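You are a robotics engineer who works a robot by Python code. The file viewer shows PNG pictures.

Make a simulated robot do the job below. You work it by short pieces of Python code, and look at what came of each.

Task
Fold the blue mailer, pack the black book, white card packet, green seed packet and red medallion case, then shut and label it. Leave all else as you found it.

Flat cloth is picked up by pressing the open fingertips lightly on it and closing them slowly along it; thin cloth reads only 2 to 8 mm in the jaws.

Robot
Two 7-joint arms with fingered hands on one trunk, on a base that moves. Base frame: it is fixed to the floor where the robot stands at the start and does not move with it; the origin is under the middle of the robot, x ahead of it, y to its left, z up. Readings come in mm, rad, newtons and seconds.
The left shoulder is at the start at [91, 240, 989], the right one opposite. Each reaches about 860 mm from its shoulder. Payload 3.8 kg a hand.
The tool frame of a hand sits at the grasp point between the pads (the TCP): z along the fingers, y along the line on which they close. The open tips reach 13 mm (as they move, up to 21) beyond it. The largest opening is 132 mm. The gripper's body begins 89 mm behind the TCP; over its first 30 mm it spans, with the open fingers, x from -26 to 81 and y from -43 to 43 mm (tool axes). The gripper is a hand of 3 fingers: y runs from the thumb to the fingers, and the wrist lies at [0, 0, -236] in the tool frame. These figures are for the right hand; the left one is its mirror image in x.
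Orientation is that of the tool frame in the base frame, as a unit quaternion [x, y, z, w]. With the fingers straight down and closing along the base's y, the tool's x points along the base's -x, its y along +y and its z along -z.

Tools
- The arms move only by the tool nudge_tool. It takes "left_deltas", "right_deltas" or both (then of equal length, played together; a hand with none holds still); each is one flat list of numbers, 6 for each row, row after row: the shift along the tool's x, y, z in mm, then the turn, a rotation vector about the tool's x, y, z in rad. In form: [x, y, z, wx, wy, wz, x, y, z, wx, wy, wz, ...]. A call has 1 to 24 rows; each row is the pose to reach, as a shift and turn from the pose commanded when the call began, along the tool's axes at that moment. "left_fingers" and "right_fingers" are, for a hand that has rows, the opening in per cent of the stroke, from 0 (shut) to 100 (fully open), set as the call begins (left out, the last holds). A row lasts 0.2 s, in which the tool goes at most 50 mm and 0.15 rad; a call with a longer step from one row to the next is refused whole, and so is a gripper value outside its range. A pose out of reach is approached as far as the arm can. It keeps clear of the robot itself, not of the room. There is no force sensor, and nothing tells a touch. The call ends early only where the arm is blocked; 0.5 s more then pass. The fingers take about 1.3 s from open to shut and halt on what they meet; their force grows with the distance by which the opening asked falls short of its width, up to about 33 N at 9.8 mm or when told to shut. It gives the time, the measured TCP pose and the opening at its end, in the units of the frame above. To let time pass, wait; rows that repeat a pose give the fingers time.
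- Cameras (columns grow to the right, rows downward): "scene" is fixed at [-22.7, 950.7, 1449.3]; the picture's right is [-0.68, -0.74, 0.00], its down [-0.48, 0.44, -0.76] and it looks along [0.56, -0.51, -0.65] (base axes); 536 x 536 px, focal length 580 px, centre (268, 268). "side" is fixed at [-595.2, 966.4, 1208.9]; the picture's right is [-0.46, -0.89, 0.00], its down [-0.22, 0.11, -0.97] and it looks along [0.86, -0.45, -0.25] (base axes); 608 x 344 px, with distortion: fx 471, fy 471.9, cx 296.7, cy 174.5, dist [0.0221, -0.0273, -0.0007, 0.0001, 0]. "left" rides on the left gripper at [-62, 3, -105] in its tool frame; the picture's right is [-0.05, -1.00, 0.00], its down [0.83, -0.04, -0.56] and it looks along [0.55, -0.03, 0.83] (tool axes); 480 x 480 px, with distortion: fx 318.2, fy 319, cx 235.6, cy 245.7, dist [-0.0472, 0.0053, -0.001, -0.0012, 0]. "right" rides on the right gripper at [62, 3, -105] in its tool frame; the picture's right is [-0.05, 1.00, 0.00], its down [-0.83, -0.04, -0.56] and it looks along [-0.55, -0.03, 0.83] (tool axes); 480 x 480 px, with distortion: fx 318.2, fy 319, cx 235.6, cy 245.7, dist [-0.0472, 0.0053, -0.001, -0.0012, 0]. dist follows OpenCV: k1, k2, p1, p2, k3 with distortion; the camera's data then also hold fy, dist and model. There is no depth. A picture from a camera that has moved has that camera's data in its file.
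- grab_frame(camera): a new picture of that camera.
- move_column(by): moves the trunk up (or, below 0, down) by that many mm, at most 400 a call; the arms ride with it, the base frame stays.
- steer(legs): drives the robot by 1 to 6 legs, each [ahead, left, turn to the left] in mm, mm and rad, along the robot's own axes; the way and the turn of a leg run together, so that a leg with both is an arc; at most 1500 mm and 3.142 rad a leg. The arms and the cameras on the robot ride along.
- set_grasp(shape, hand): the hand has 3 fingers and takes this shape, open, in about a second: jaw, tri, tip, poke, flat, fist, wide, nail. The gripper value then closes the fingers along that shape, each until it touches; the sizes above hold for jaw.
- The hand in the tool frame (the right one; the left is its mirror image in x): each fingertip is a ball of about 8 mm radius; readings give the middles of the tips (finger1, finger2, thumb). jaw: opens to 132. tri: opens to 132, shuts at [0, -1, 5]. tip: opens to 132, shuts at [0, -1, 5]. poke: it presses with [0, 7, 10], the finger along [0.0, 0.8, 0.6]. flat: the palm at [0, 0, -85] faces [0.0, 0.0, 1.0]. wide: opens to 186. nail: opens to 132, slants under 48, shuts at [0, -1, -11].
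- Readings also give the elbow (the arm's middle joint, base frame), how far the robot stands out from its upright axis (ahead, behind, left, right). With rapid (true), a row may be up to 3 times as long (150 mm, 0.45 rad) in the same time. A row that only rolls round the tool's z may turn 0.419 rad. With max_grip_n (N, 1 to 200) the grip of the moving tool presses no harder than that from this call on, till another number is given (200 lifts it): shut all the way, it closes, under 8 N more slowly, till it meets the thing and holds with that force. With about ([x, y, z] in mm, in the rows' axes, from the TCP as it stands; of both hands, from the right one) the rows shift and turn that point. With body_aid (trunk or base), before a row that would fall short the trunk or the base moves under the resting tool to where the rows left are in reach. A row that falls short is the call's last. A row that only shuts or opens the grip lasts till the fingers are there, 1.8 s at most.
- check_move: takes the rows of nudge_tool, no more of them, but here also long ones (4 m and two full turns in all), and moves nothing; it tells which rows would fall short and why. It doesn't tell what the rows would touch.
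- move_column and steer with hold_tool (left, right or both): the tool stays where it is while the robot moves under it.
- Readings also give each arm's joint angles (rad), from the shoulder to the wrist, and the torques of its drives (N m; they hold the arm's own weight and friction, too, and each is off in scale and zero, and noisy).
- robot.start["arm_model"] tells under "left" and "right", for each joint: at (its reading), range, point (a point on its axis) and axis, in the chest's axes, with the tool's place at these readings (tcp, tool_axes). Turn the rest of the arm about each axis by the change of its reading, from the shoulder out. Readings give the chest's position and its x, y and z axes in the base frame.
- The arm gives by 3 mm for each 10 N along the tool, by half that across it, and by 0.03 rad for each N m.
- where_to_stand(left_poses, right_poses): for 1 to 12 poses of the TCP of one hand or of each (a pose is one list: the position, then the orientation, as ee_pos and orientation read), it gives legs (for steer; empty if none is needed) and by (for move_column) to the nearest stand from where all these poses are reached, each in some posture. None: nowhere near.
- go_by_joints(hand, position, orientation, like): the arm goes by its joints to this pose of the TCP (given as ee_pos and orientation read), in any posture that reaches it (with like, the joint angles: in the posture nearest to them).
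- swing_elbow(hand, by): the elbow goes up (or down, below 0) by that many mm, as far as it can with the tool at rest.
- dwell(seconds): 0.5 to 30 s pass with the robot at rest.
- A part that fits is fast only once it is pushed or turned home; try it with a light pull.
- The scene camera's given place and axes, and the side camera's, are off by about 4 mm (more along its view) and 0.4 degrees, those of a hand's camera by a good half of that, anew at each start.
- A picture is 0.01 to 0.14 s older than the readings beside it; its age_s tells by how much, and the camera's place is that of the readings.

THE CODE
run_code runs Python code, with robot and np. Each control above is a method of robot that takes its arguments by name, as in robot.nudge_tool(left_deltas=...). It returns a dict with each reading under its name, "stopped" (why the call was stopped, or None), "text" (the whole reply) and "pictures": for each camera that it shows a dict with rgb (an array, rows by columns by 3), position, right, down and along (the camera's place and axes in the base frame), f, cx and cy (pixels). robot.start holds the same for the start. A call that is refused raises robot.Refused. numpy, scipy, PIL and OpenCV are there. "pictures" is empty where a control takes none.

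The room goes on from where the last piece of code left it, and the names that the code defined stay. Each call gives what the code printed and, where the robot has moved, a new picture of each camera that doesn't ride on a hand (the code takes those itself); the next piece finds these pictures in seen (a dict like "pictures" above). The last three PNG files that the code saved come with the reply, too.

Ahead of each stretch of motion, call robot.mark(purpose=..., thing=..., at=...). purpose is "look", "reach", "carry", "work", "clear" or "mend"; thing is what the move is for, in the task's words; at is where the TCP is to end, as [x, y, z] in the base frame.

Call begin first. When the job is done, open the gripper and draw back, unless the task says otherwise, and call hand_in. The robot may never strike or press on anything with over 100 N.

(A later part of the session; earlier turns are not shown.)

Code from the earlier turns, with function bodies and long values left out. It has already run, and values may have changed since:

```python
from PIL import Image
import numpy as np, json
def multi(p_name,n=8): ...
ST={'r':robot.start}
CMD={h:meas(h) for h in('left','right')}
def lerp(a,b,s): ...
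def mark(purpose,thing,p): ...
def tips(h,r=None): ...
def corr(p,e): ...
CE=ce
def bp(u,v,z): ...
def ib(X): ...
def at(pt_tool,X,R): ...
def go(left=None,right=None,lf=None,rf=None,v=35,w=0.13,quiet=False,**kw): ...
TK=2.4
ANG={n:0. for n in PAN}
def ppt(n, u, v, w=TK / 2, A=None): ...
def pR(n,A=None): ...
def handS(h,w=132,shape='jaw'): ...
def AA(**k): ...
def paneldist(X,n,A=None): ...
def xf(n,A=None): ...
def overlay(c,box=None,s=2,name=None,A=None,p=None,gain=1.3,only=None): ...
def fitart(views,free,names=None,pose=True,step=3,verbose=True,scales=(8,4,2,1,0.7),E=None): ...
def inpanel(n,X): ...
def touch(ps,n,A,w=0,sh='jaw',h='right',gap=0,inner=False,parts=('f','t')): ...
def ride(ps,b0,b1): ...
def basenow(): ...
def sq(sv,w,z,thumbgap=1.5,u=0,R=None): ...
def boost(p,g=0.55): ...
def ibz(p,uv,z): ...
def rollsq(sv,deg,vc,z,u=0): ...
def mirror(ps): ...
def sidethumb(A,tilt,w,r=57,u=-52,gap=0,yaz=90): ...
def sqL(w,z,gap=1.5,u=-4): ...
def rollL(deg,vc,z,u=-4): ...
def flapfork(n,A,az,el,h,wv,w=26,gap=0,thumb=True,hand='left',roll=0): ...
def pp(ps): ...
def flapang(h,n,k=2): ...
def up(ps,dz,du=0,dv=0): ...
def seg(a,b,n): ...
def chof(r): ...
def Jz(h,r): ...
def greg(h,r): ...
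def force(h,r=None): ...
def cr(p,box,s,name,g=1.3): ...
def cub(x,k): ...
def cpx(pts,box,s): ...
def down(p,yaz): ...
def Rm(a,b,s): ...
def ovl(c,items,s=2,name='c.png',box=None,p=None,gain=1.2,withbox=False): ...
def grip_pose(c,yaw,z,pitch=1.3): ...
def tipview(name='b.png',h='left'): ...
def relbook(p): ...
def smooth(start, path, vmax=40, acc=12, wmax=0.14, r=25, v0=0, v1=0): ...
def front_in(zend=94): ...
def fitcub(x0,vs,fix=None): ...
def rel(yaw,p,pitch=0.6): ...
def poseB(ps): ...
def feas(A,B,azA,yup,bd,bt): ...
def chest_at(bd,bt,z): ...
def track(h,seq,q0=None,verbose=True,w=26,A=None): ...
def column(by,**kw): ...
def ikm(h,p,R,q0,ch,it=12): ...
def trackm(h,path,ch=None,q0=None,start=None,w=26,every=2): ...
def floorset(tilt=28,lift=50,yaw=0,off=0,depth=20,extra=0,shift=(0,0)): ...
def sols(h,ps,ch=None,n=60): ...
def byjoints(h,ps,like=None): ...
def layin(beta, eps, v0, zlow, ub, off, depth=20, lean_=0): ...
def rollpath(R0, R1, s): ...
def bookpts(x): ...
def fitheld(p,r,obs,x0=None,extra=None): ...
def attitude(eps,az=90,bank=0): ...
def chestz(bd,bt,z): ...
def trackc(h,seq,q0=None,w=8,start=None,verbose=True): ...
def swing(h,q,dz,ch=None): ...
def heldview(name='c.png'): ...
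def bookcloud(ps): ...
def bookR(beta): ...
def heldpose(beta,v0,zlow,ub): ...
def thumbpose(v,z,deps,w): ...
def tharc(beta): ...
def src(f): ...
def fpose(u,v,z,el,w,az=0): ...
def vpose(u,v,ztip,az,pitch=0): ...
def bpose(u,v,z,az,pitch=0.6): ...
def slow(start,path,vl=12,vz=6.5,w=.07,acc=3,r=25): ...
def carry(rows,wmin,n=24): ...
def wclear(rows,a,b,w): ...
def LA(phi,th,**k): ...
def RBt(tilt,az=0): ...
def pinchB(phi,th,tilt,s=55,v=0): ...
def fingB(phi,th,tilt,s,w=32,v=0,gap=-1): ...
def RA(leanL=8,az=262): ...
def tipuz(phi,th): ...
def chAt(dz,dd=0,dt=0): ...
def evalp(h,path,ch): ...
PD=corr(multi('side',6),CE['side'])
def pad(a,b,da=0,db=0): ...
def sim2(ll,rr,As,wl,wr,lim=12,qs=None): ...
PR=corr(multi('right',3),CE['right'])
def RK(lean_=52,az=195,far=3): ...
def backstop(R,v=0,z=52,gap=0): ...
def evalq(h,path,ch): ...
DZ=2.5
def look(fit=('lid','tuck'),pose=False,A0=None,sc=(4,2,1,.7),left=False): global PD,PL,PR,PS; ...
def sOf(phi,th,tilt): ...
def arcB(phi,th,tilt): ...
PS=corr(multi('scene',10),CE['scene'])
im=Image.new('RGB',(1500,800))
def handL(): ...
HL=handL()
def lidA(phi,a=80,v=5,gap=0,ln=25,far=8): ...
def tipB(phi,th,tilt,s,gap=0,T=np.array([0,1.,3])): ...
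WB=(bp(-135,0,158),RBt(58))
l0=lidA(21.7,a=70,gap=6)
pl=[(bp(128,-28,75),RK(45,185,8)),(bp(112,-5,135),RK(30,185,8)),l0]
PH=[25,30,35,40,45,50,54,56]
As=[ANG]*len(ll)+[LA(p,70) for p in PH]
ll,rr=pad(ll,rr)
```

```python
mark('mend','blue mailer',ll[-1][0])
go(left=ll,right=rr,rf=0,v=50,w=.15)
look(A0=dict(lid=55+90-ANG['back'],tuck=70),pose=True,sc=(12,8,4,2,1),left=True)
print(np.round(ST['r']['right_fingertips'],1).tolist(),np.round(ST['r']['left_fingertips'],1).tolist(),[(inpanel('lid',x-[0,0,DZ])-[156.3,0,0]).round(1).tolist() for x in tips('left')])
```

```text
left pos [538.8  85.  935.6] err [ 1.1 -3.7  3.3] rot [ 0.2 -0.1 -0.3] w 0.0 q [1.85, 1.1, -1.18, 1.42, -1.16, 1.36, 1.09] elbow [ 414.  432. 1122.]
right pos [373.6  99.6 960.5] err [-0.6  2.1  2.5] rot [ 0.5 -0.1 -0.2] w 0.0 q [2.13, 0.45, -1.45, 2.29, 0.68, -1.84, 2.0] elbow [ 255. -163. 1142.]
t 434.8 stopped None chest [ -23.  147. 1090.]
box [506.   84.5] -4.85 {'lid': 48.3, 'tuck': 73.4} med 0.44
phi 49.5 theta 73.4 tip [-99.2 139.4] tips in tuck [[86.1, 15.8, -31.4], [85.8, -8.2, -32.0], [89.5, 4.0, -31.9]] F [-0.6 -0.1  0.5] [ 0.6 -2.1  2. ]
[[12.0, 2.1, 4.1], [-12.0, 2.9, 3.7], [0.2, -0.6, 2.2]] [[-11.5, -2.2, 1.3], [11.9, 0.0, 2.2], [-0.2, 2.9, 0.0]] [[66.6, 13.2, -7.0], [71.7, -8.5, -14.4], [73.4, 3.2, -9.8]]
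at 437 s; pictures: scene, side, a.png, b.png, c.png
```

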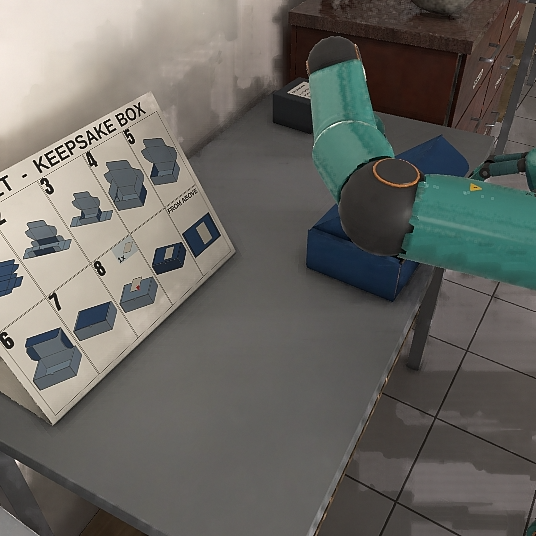

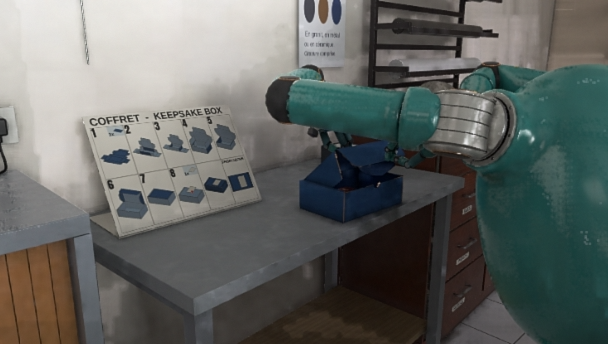

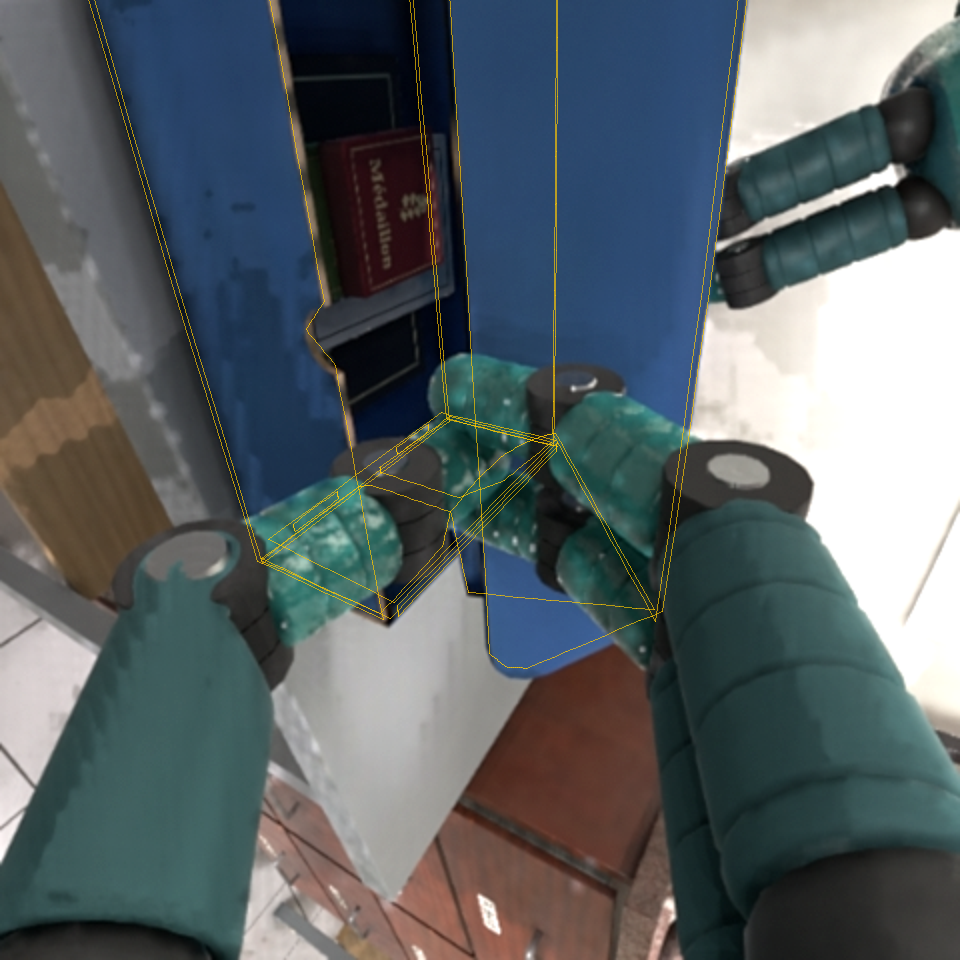

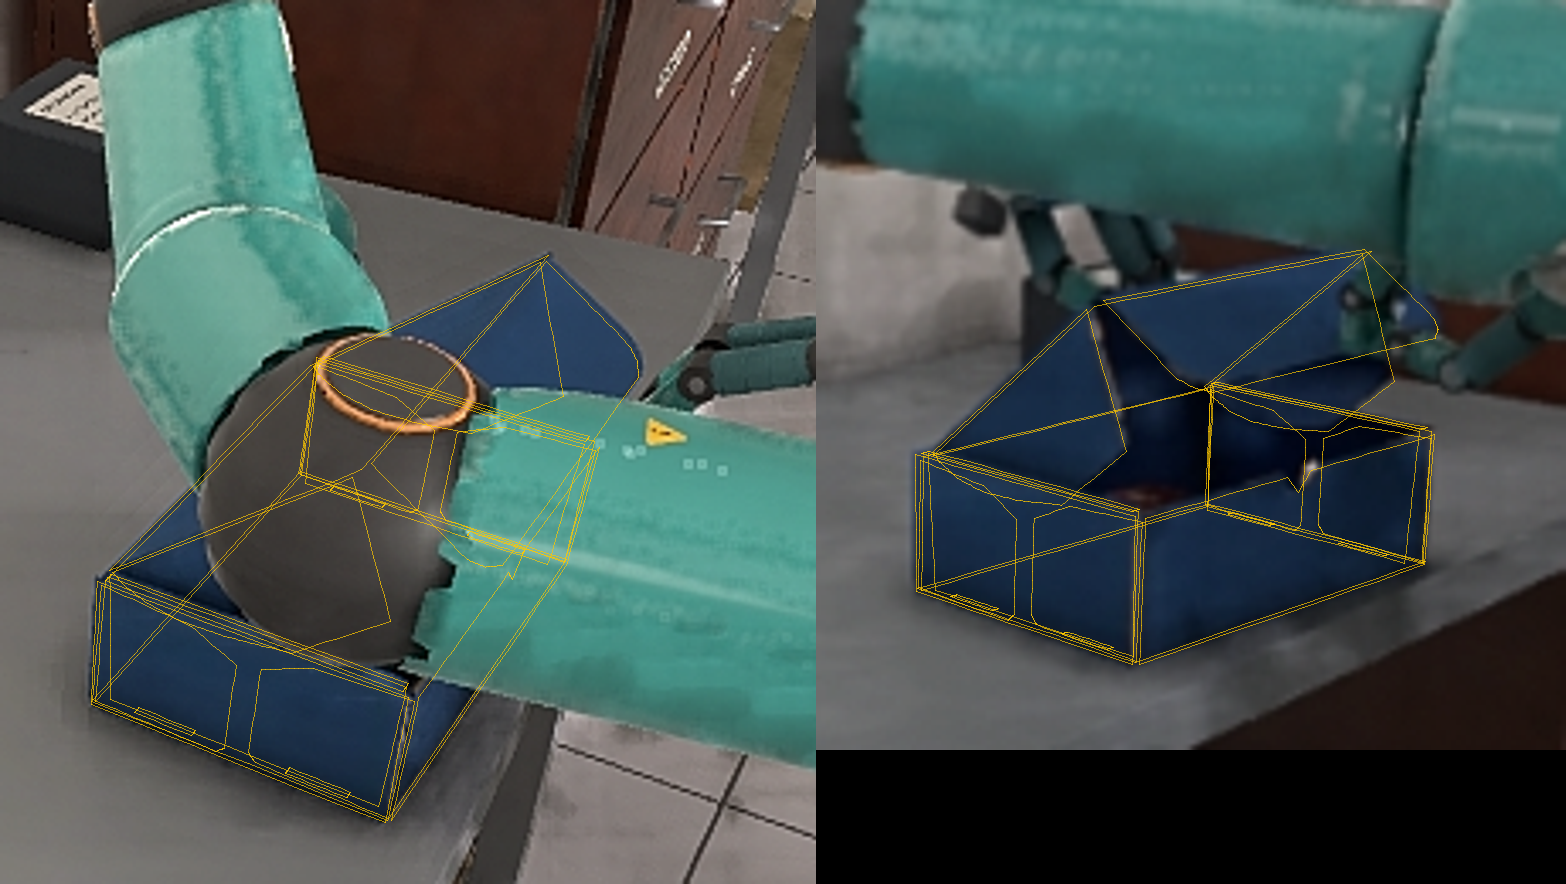

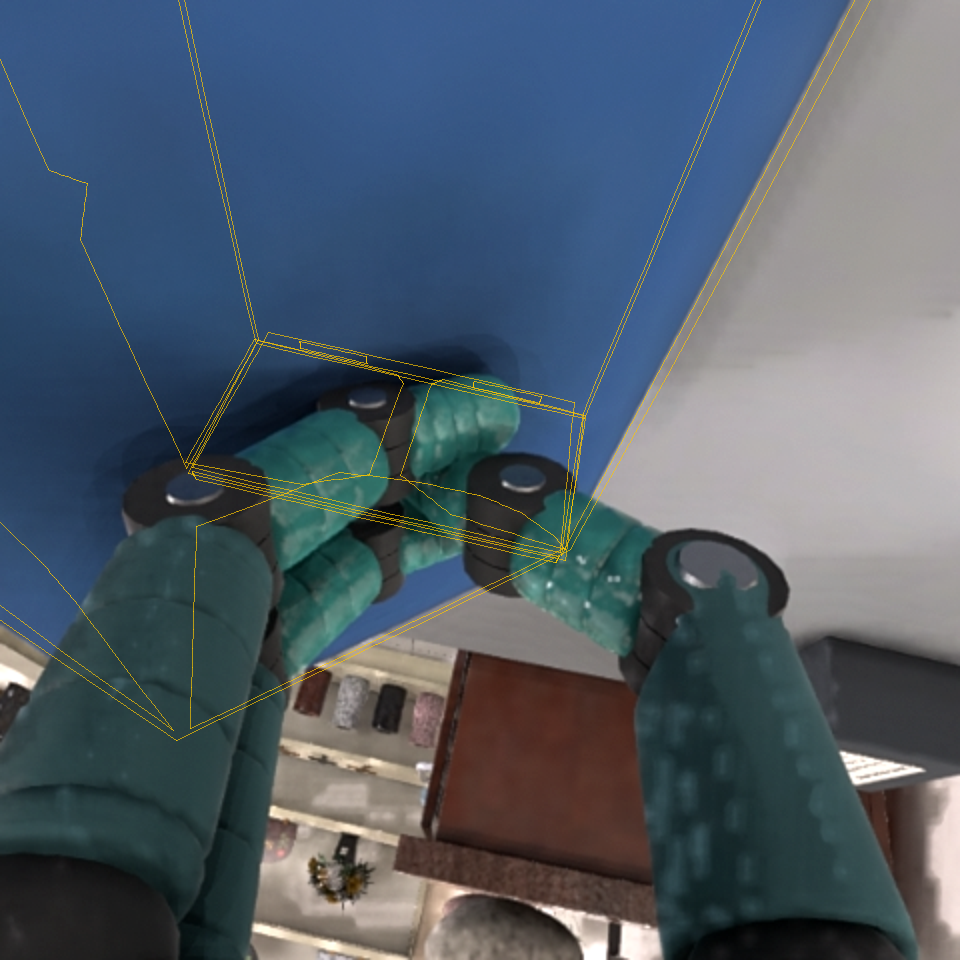

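```python
no=-pR('lid',LA(50,100))[:,2]
off=min(np.arange(45,65,.25),key=lambda p:abs((lidA(p,a=70,gap=-1)[0]-CMD['left'][0])@no))-49.5; print('offset',off)
def LC(p): return lidA(p+off,a=70,gap=-1)
ll=[LC(p) for p in (52,55,57)]
T_=np.array([0,1.5,3.5])
rr=[lerp(CMD['right'],tipB(57,73,56,47,8,T_),.35),lerp(CMD['right'],tipB(57,73,56,47,8,T_),.8),tipB(57,73,56,47,3,T_)]+[tipB(57,th,55,s,0,T_) for th,s in((81,46),(90,45),(98,44),(103,43.5),(105,43))]
ll,rr=pad(ll,rr)
qs=sim2(ll,rr,[LA(p,t) for p,t in((52,73),(55,73),(57,73),(57,81),(57,90),(57,98),(57,103),(57,105))],0,0,lim=12)
mark('work','blue mailer',rr[-1][0])
go(left=ll,right=rr,v=50,w=.15)
look(A0=dict(lid=57+90-ANG['back'],tuck=100),pose=True,sc=(12,8,4,2,1))
print(np.round(ST['r']['right_fingertips'],1).tolist(),[(inpanel('lid',x-[0,0,DZ])-[156.3,0,0]).round(1).tolist() for x in tips('left')])
cr(PR,(0,0,480,480),2,'c.png',1.7)
```

```text
offset 5.25
0 L E0 m0.67 j6 ['f2-lid -9'] R E0 m0.19 j6 [] gap 87 f0 f2
1 L E0 m0.68 j6 ['f2-lid -9'] R E0 m0.22 j6 ['t2-tuck 7'] gap 71 f0 f2
2 L E0 m0.68 j6 ['f2-lid -8'] R E0 m0.24 j6 ['t2-tuck -0'] gap 61 f0 f2
3 L E0 m0.68 j6 ['f2-lid -8'] R E0 m0.26 j6 ['t2-tuck -2'] gap 57 f0 f2
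4 L E0 m0.68 j6 ['f2-lid -8'] R E0 m0.27 j6 ['f2-tuck -1'] gap 54 f0 f2
5 L E0 m0.68 j6 ['f2-lid -8'] R E0 m0.28 j6 ['f2-tuck -3'] gap 50 f0 f2
6 L E0 m0.68 j6 ['f2-lid -8'] R E0 m0.29 j6 ['f2-tuck -3'] gap 48 f0 f2
7 L E0 m0.68 j6 ['f2-lid -8'] R E0 m0.29 j6 ['f2-tuck -4'] gap 46 f0 f2
left pos [530.4  84.8 931. ] err [ 0.7 -3.4  4.4] rot [ 0.1  0.1 -0.1] w 0.0 q [1.84, 1.12, -1.18, 1.47, -1.17, 1.34, 1.13] elbow [ 415.  437. 1117.]
right pos [428.7  94.5 928.2] err [-2.3  3.6  2.1] rot [ 0.4 -0.2 -0.3] w 0.0 q [2.09, 0.49, -1.5, 2.12, 0.64, -1.64, 1.88] elbow [ 250. -183. 1124.]
t 439.4 stopped None chest [ -23.  147. 1089.]
box [506.   83.4] -4.62 {'lid': 55.1, 'tuck': 102.5} med 0.45
phi 56.3 theta 102.5 tip [-76.5  96.4] tips in tuck [[45.1, 16.8, -8.3], [43.8, -7.6, -8.6], [45.9, 5.1, -10.0]] F [-3.6  0.9  1.4] [ 0.3 -0.6  1.6]
[[11.9, 0.4, 3.6], [-12.5, 1.9, 3.1], [0.2, -0.6, 2.2]] [[68.7, 14.2, -6.2], [73.8, -8.3, -14.3], [77.6, 3.4, -10.9]]
at 442 s; pictures: scene, side, a.png, b.png, c.png
```

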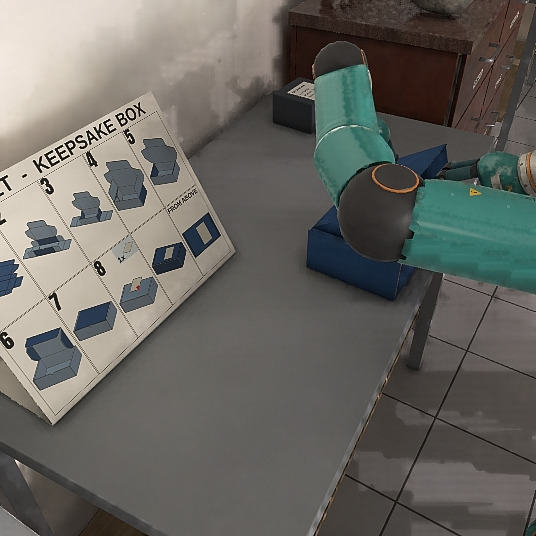

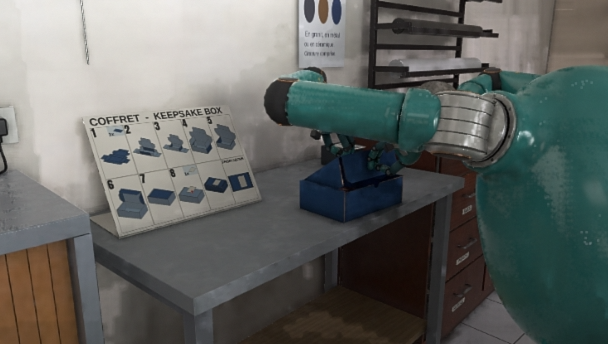

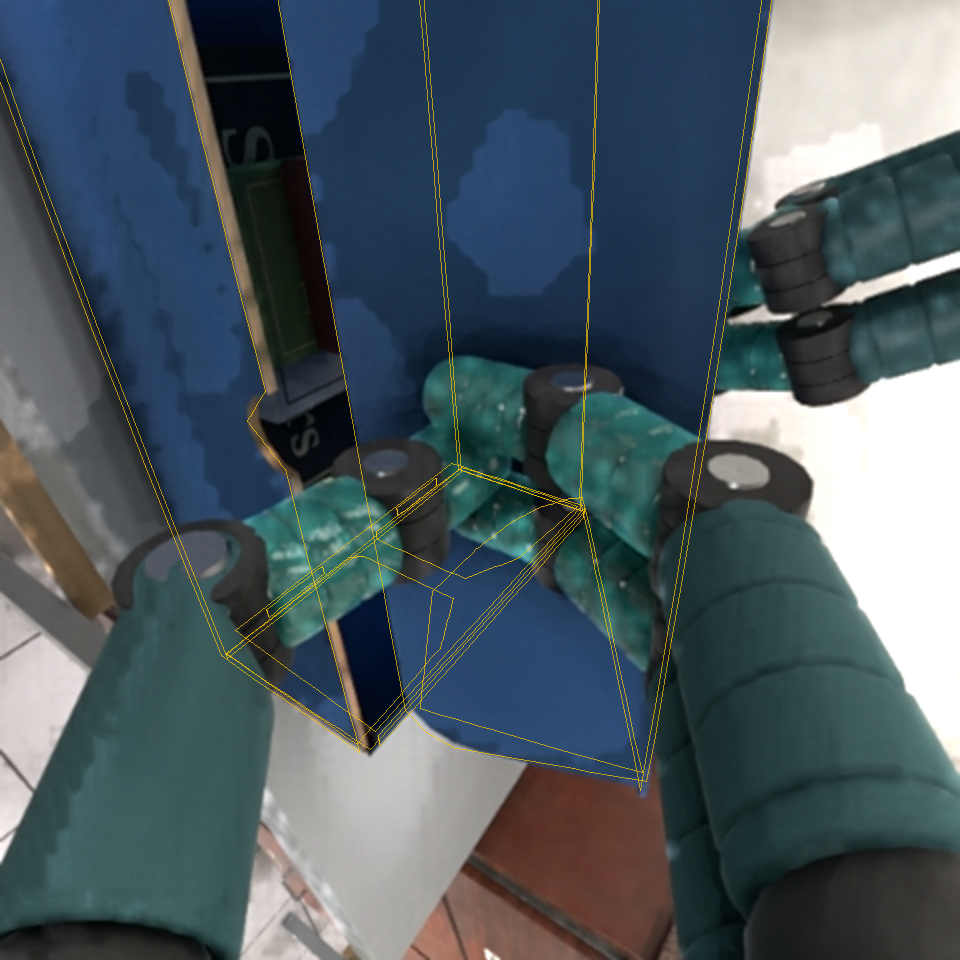

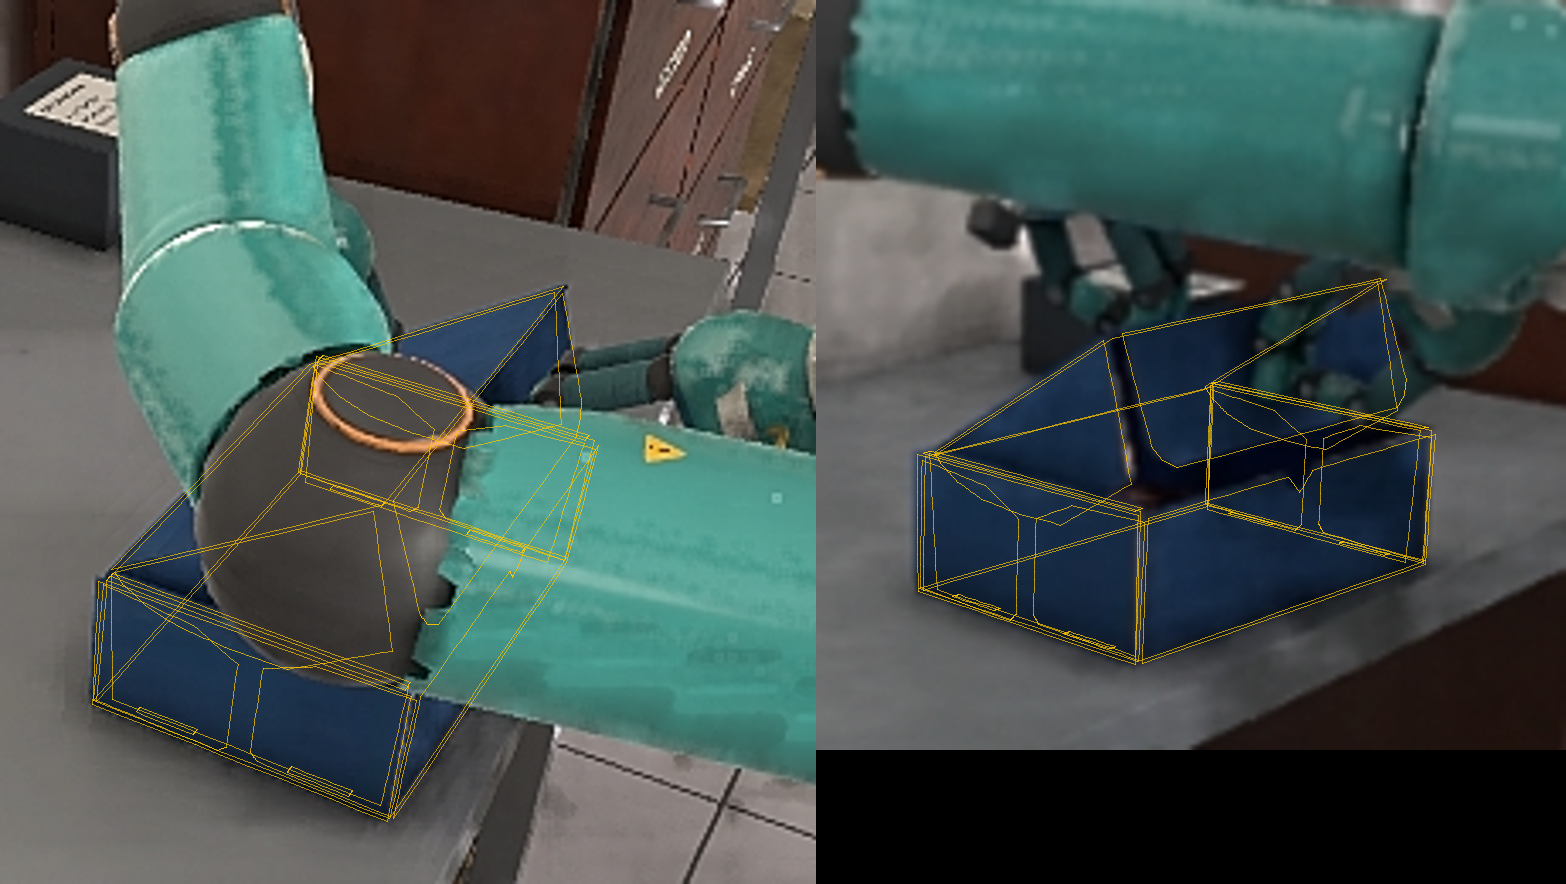

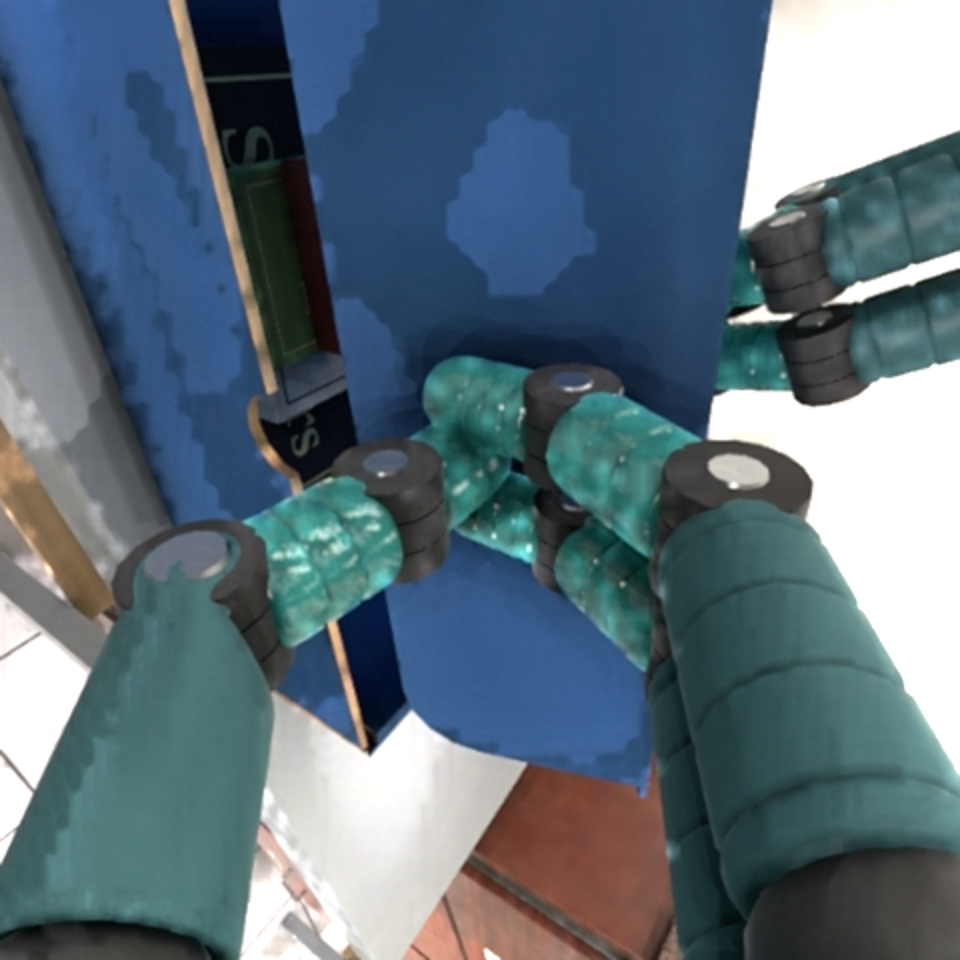

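```python
off=off+0.7
ll=[LC(p) for p in (58.5,61,62)]; rr=[tipB(p,t,55,43,0,T_) for p,t in((58.5,106.5),(61,107),(62,107))]
go(left=ll,right=rr,v=50,w=.15)
look(A0=dict(lid=61.5+90-ANG['back'],tuck=104),pose=True,sc=(6,4,2,1))
fitart([PR,PS,PD],['lid','tuck','front','back'],pose=False,scales=(1.5,.7)); phi=ANG['back']+ANG['lid']-90
print(phi,tipuz(phi,ANG['tuck']),'front top inner',ib(ppt('front',-156.3,50,TK)).round(1))
cr(PR,(0,0,480,480),2,'c.png',1.7)
```

```text
left pos [527.7  84.5 925.9] err [ 2.2 -3.   5.1] rot [ 0.1  0.1 -0.4] w 0.0 q [1.83, 1.12, -1.19, 1.49, -1.17, 1.33, 1.13] elbow [ 410.  435. 1117.]
right pos [426.6  92.  914.2] err [-2.4  2.4  1.9] rot [0.3 0.  0.1] w 0.0 q [2.06, 0.49, -1.52, 2.12, 0.6, -1.63, 1.89] elbow [ 254. -185. 1119.]
t 444.8 stopped None chest [ -23.  147. 1089.]
box [506.8  82.6] -4.41 {'lid': 60.3, 'tuck': 104.1} med 0.45
phi 61.5 theta 104.1 tip [-75.6  81.8] tips in tuck [[44.6, 15.1, -8.8], [43.2, -9.3, -8.8], [45.1, 3.4, -10.5]] F [-4.   0.1  1.2] [ 0.1 -1.1  3.9]
box [506.8  82.6] -4.41 {'lid': 60.8, 'tuck': 103.6, 'front': 88.5, 'back': 90.8} med 0.36
61.58838920114738 (array([-75.6,  81.8]), array([-73.3,  81.2])) front top inner [-80.8  50.   77.5]
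at 447 s; pictures: scene, side, a.png, b.png, c.png
```

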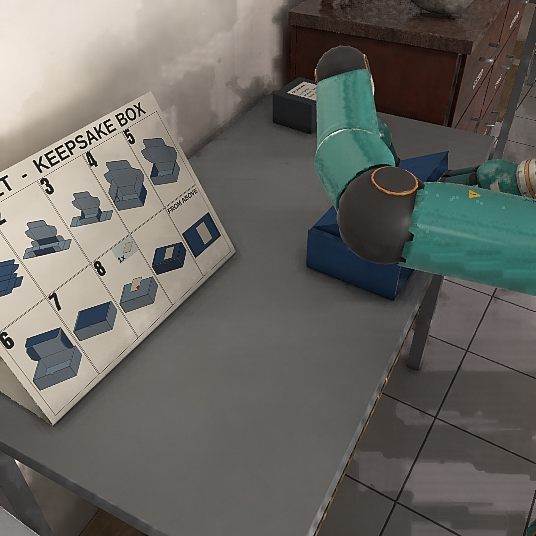

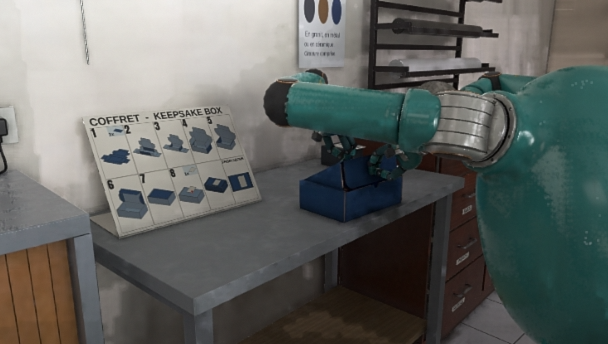

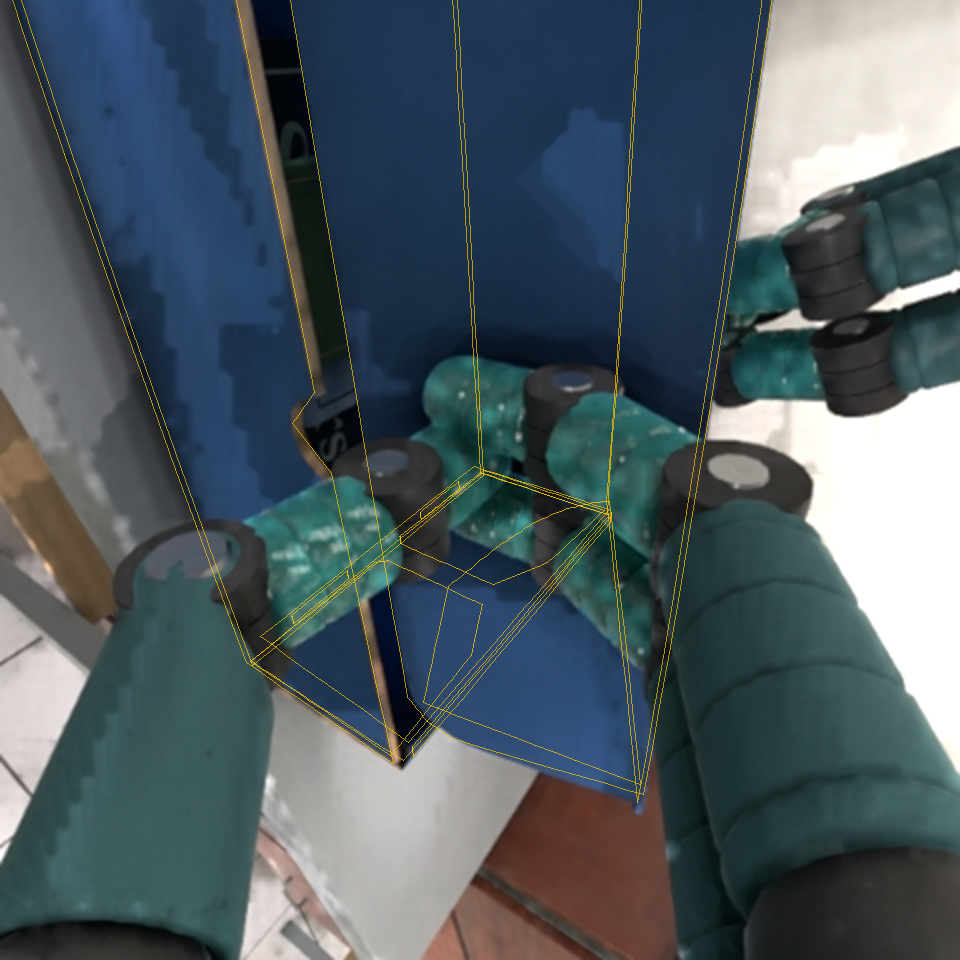

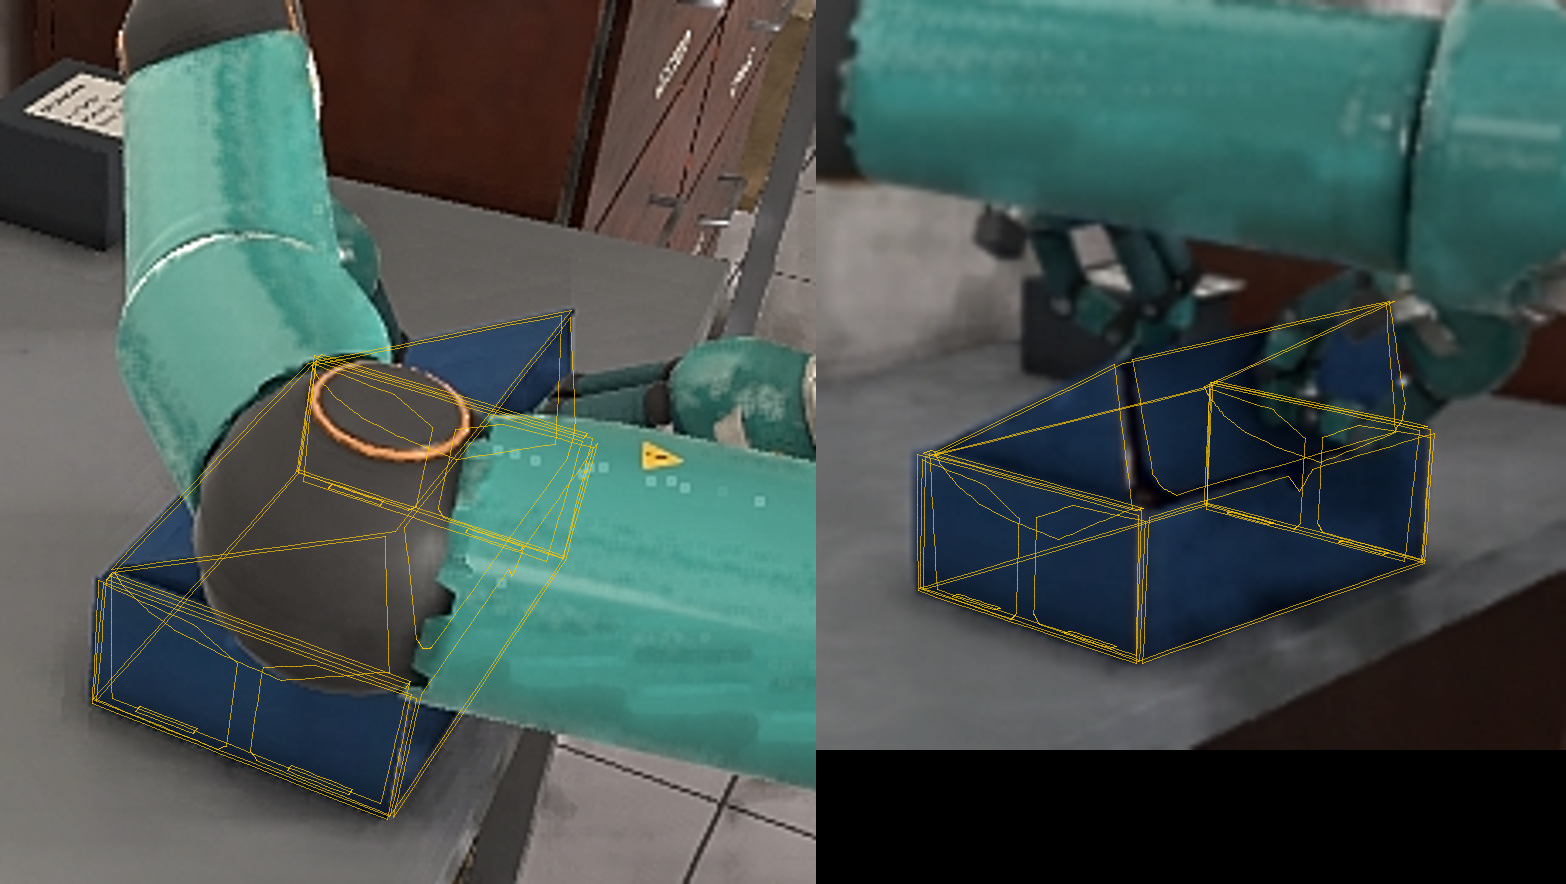

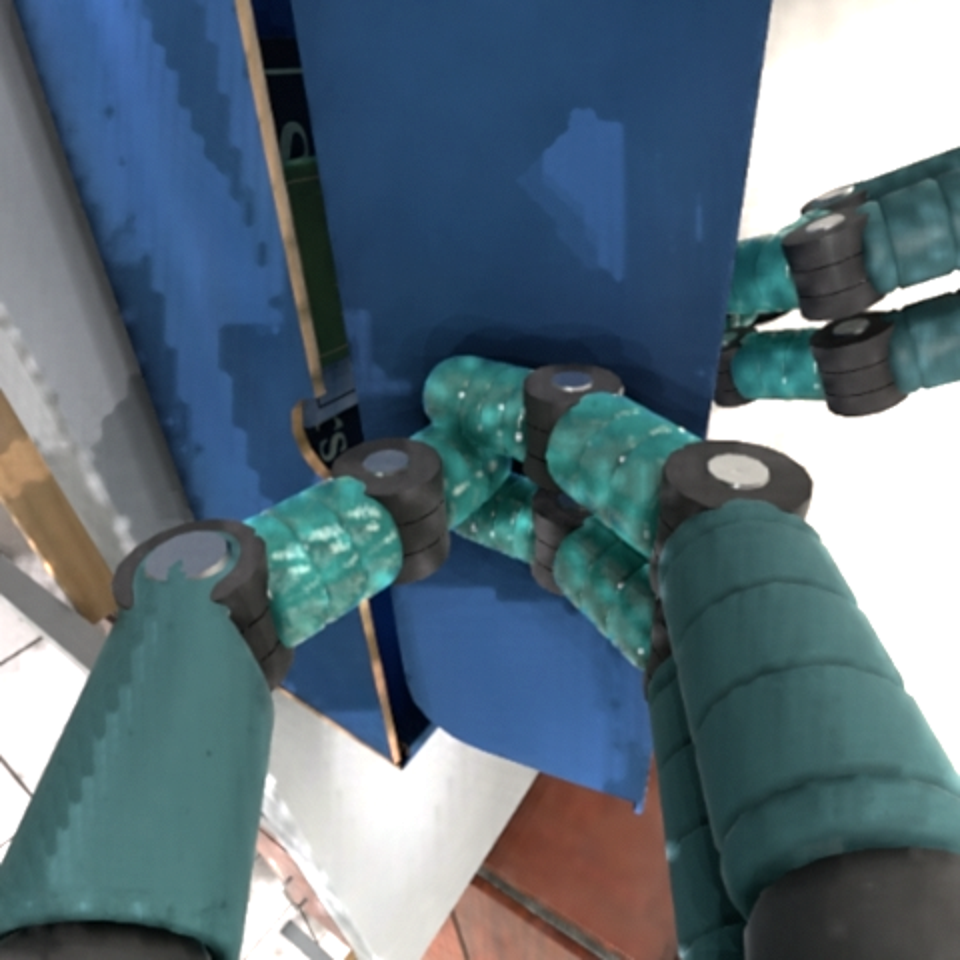

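```python
def inc(h,f,a,b): return (CMD[h][0]+f(*b)[0]-f(*a)[0],CMD[h][1])
fl=lambda p:lidA(p+off,a=70,gap=-1); fr=lambda p,t:tipB(p,t,55,43,0,T_)
ll=[inc('left',fl,(62,),(p,)) for p in (64.5,67.5,69.5)]; rr=[inc('right',fr,(62,107),k) for k in((64.3,107),(67,106),(68.5,105))]
go(left=ll,right=rr,v=50,w=.15)
look(A0=dict(lid=68+90-ANG['back'],tuck=102),pose=True,sc=(6,4,2,1))
cr(PR,(0,0,480,480),2,'c.png',1.7)
```

```text
left pos [521.8  85.5 917.9] err [ 1.  -2.3  5.5] rot [ 0.1 -0.3 -0.4] w 0.0 q [1.81, 1.13, -1.19, 1.52, -1.18, 1.3, 1.14] elbow [ 409.  441. 1114.]
right pos [422.6  91.4 897.7] err [-2.3  1.5  2.4] rot [ 0.4  0.  -0. ] w 0.0 q [2.03, 0.47, -1.56, 2.12, 0.56, -1.63, 1.92] elbow [ 250. -182. 1104.]
t 450.2 stopped None chest [ -22.  147. 1090.]
box [509.   82.2] -4.42 {'lid': 68.2, 'tuck': 98.5} med 0.28
phi 69.0 theta 98.5 tip [-81.1  63.1] tips in tuck [[42.3, 14.4, -9.0], [40.9, -10.0, -8.9], [42.8, 2.7, -10.7]] F [-4.4 -0.8  0.7] [ 1.2 -3.8  4.1]
at 453 s; pictures: scene, side, a.png, b.png, c.png
```

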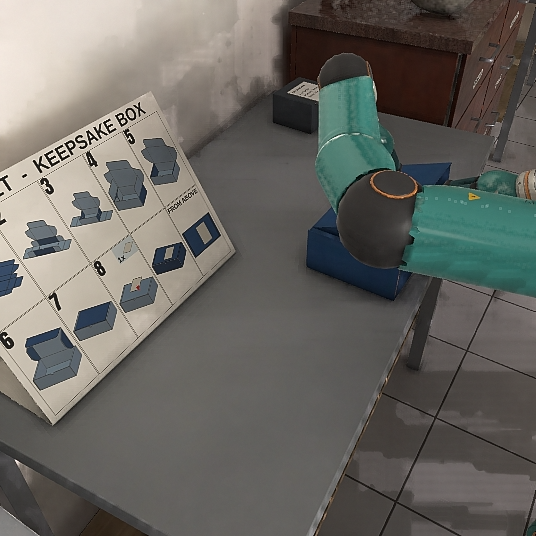

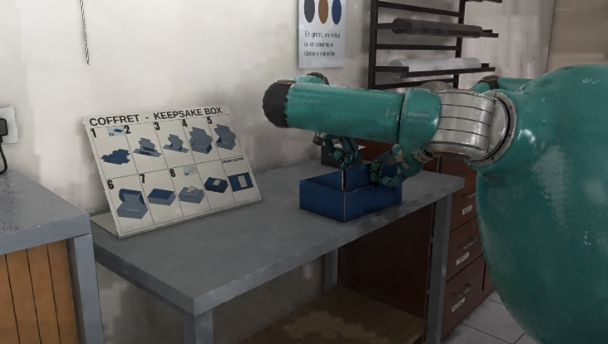

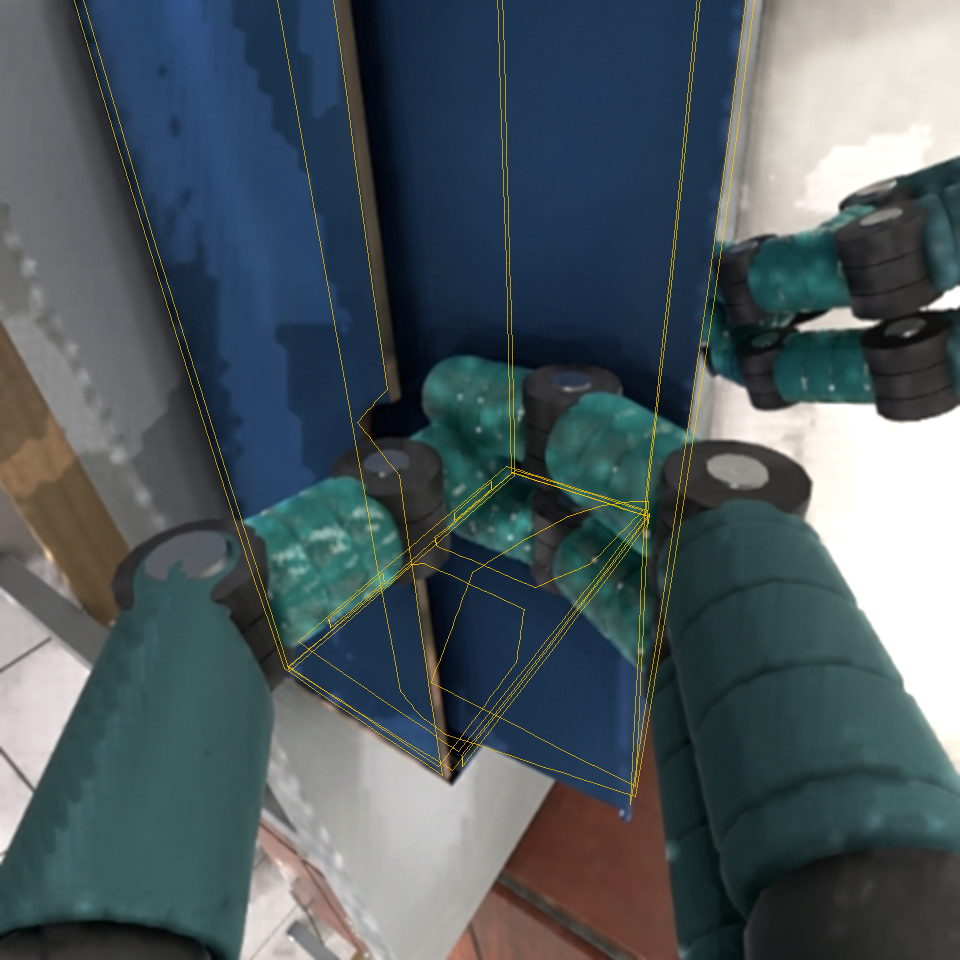

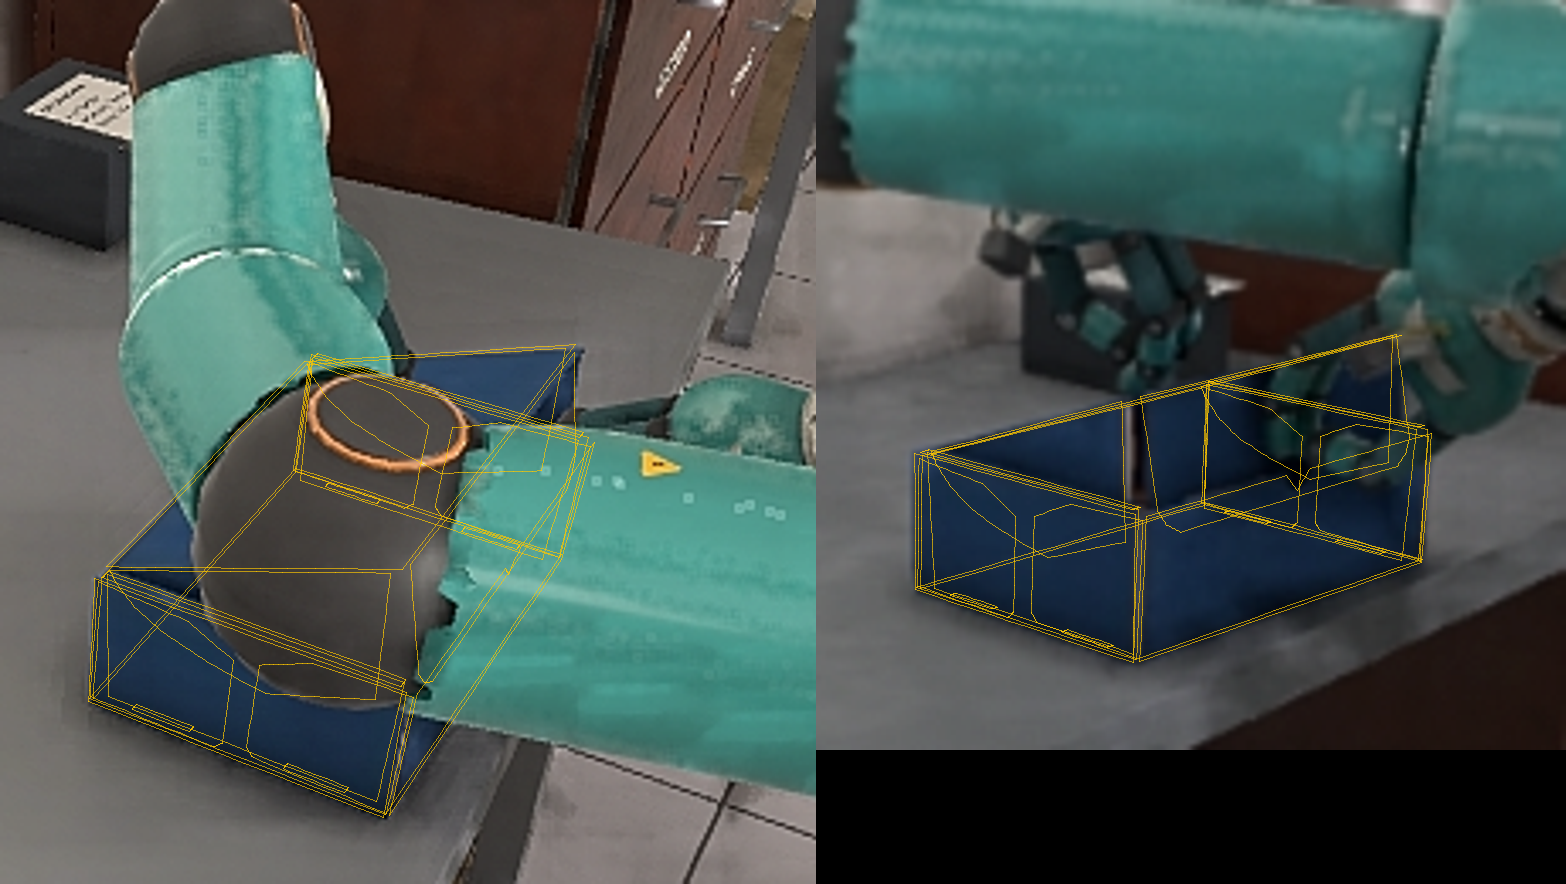

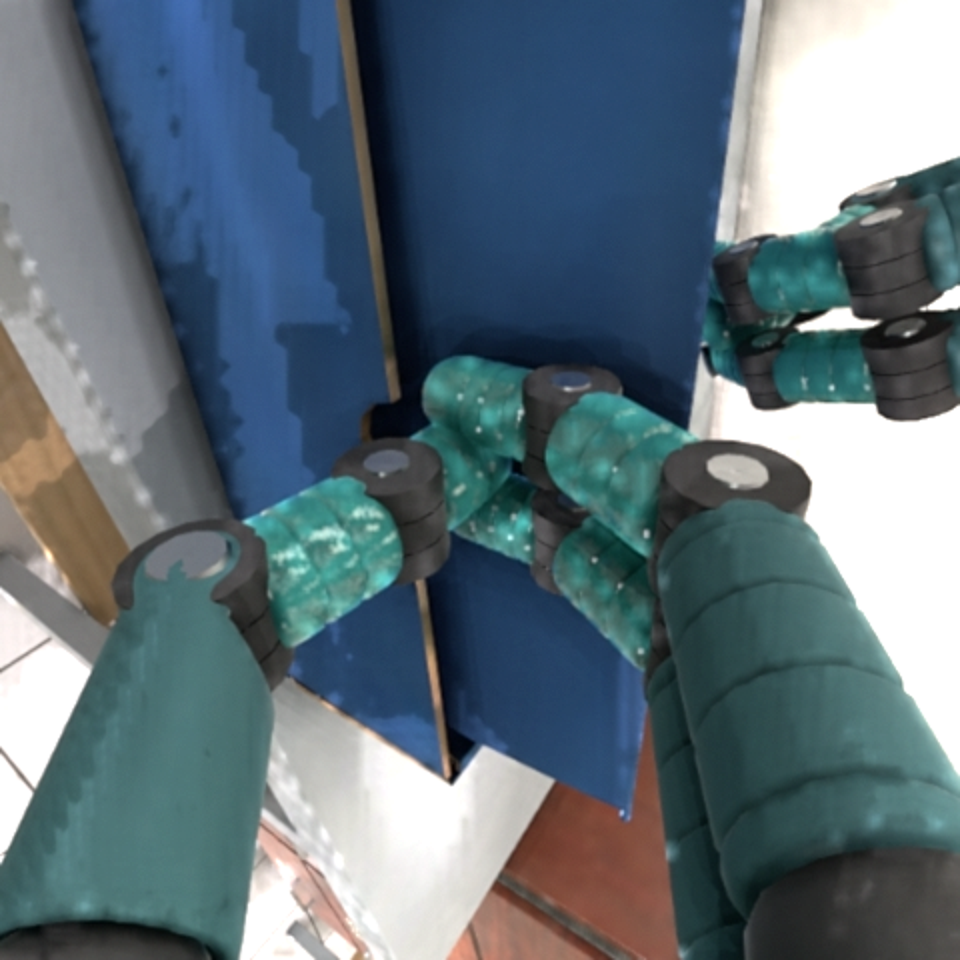

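```python
ll=[inc('left',fl,(69.5,),(p,)) for p in (70,72,76,80,84,88,91,92)]
def topB(u,v,z,tilt): return at(T_,bp(u,v,z+DZ),RBt(tilt))
p0=CMD['right']
rr=[up(p0,2,-10),up(p0,10,-22),topB(-108,0,122,50),topB(-98,0,134,43),topB(-82,0,132,36),topB(-68,0,120,30),topB(-62,0,108,27),topB(-61,0,102,26)]
qs=sim2(ll,rr,[LA(p,167-p+max(0,(p-69)*.6)) for p in (69.5,71,75,79,83,86,88,89)],0,0,lim=12)
```

```text
0 L E0 m0.72 j6 ['f2-lid -9'] R E0 m0.36 j6 ['t2-front 10', 'f2-tuck 4'] gap 57 f0 f1
1 L E0 m0.73 j6 ['f2-lid -9'] R E0 m0.33 j4 [] gap 64 f0 f2
2 L E0 m0.74 j6 ['f2-lid -8'] R E0 m0.33 j4 [] gap 59 f0 f2
3 L E0 m0.75 j6 ['f2-lid -8'] R E0 m0.40 j6 [] gap 46 f0 f2
4 L E0 m0.76 j6 ['f2-lid -8'] R E0 m0.44 j6 [] gap 29 f0 f2
5 L E0 m0.77 j6 ['f2-lid -8'] R E0 m0.47 j6 [] gap 14 f0 f2
6 L E0 m0.77 j6 ['t2-lid -8'] R E0 m0.48 j6 [] gap 5 f0 f1
7 L E0 m0.78 j6 ['t2-lid -8'] R E0 m0.49 j6 ['t2-lid 9', 't2-tuck 11'] gap 2 f0 f1
at 453 s; pictures: none, as the robot has not moved
```

```python
ll=[inc('left',fl,(69.5,),(p,)) for p in (70,72,76,80,84,88,91,93)]
rr=[up(p0,2,-10),up(p0,9,-22,-3),topB(-112,-15,116,51),topB(-113,-32,124,47),topB(-110,-45,128,44),topB(-108,-50,128,43)]
ll,rr=pad(ll,rr)
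mark('work','blue mailer',ll[-1][0])
go(left=ll,right=rr,v=50,w=.15)
look(A0=dict(lid=88+90-ANG['back'],tuck=88),fit=('lid',),pose=True,sc=(6,4,2,1),left=True)
cr(PR,(0,0,480,480),2,'c.png',1.7)
print([(inpanel('lid',x-[0,0,DZ])-[156.3,0,0]).round(1).tolist() for x in tips('left')])
```

```text
left pos [514.7  86.  893. ] err [ 0.8 -2.3 10. ] rot [ 0.1 -0.3 -0.4] w 0.0 q [1.77, 1.13, -1.2, 1.56, -1.21, 1.24, 1.15] elbow [ 411.  443. 1104.]
right pos [391.6  42.6 931.2] err [-2.4  1.7 -0.8] rot [ 0.4 -0.5 -0.1] w 0.0 q [2.05, 0.69, -1.39, 2.24, 0.88, -1.58, 1.77] elbow [ 223. -245. 1139.]
t 455.2 stopped None chest [ -24.  148. 1091.]
box [508.2  82.7] -4.43 {'lid': 81.9} med 0.44
phi 82.7 theta 88.0 tip [-86.2  26.7] tips in tuck [[-23.0, -37.1, -40.0], [-24.3, -61.5, -39.5], [-23.0, -48.8, -41.7]] F [-1.1 -0.3  0.8] [-1.9 -1.7 13.3]
[[69.6, 15.1, 1.9], [72.8, -7.9, -5.4], [79.0, 4.1, -3.1]]
at 458 s; pictures: scene, side, a.png, b.png, c.png
```

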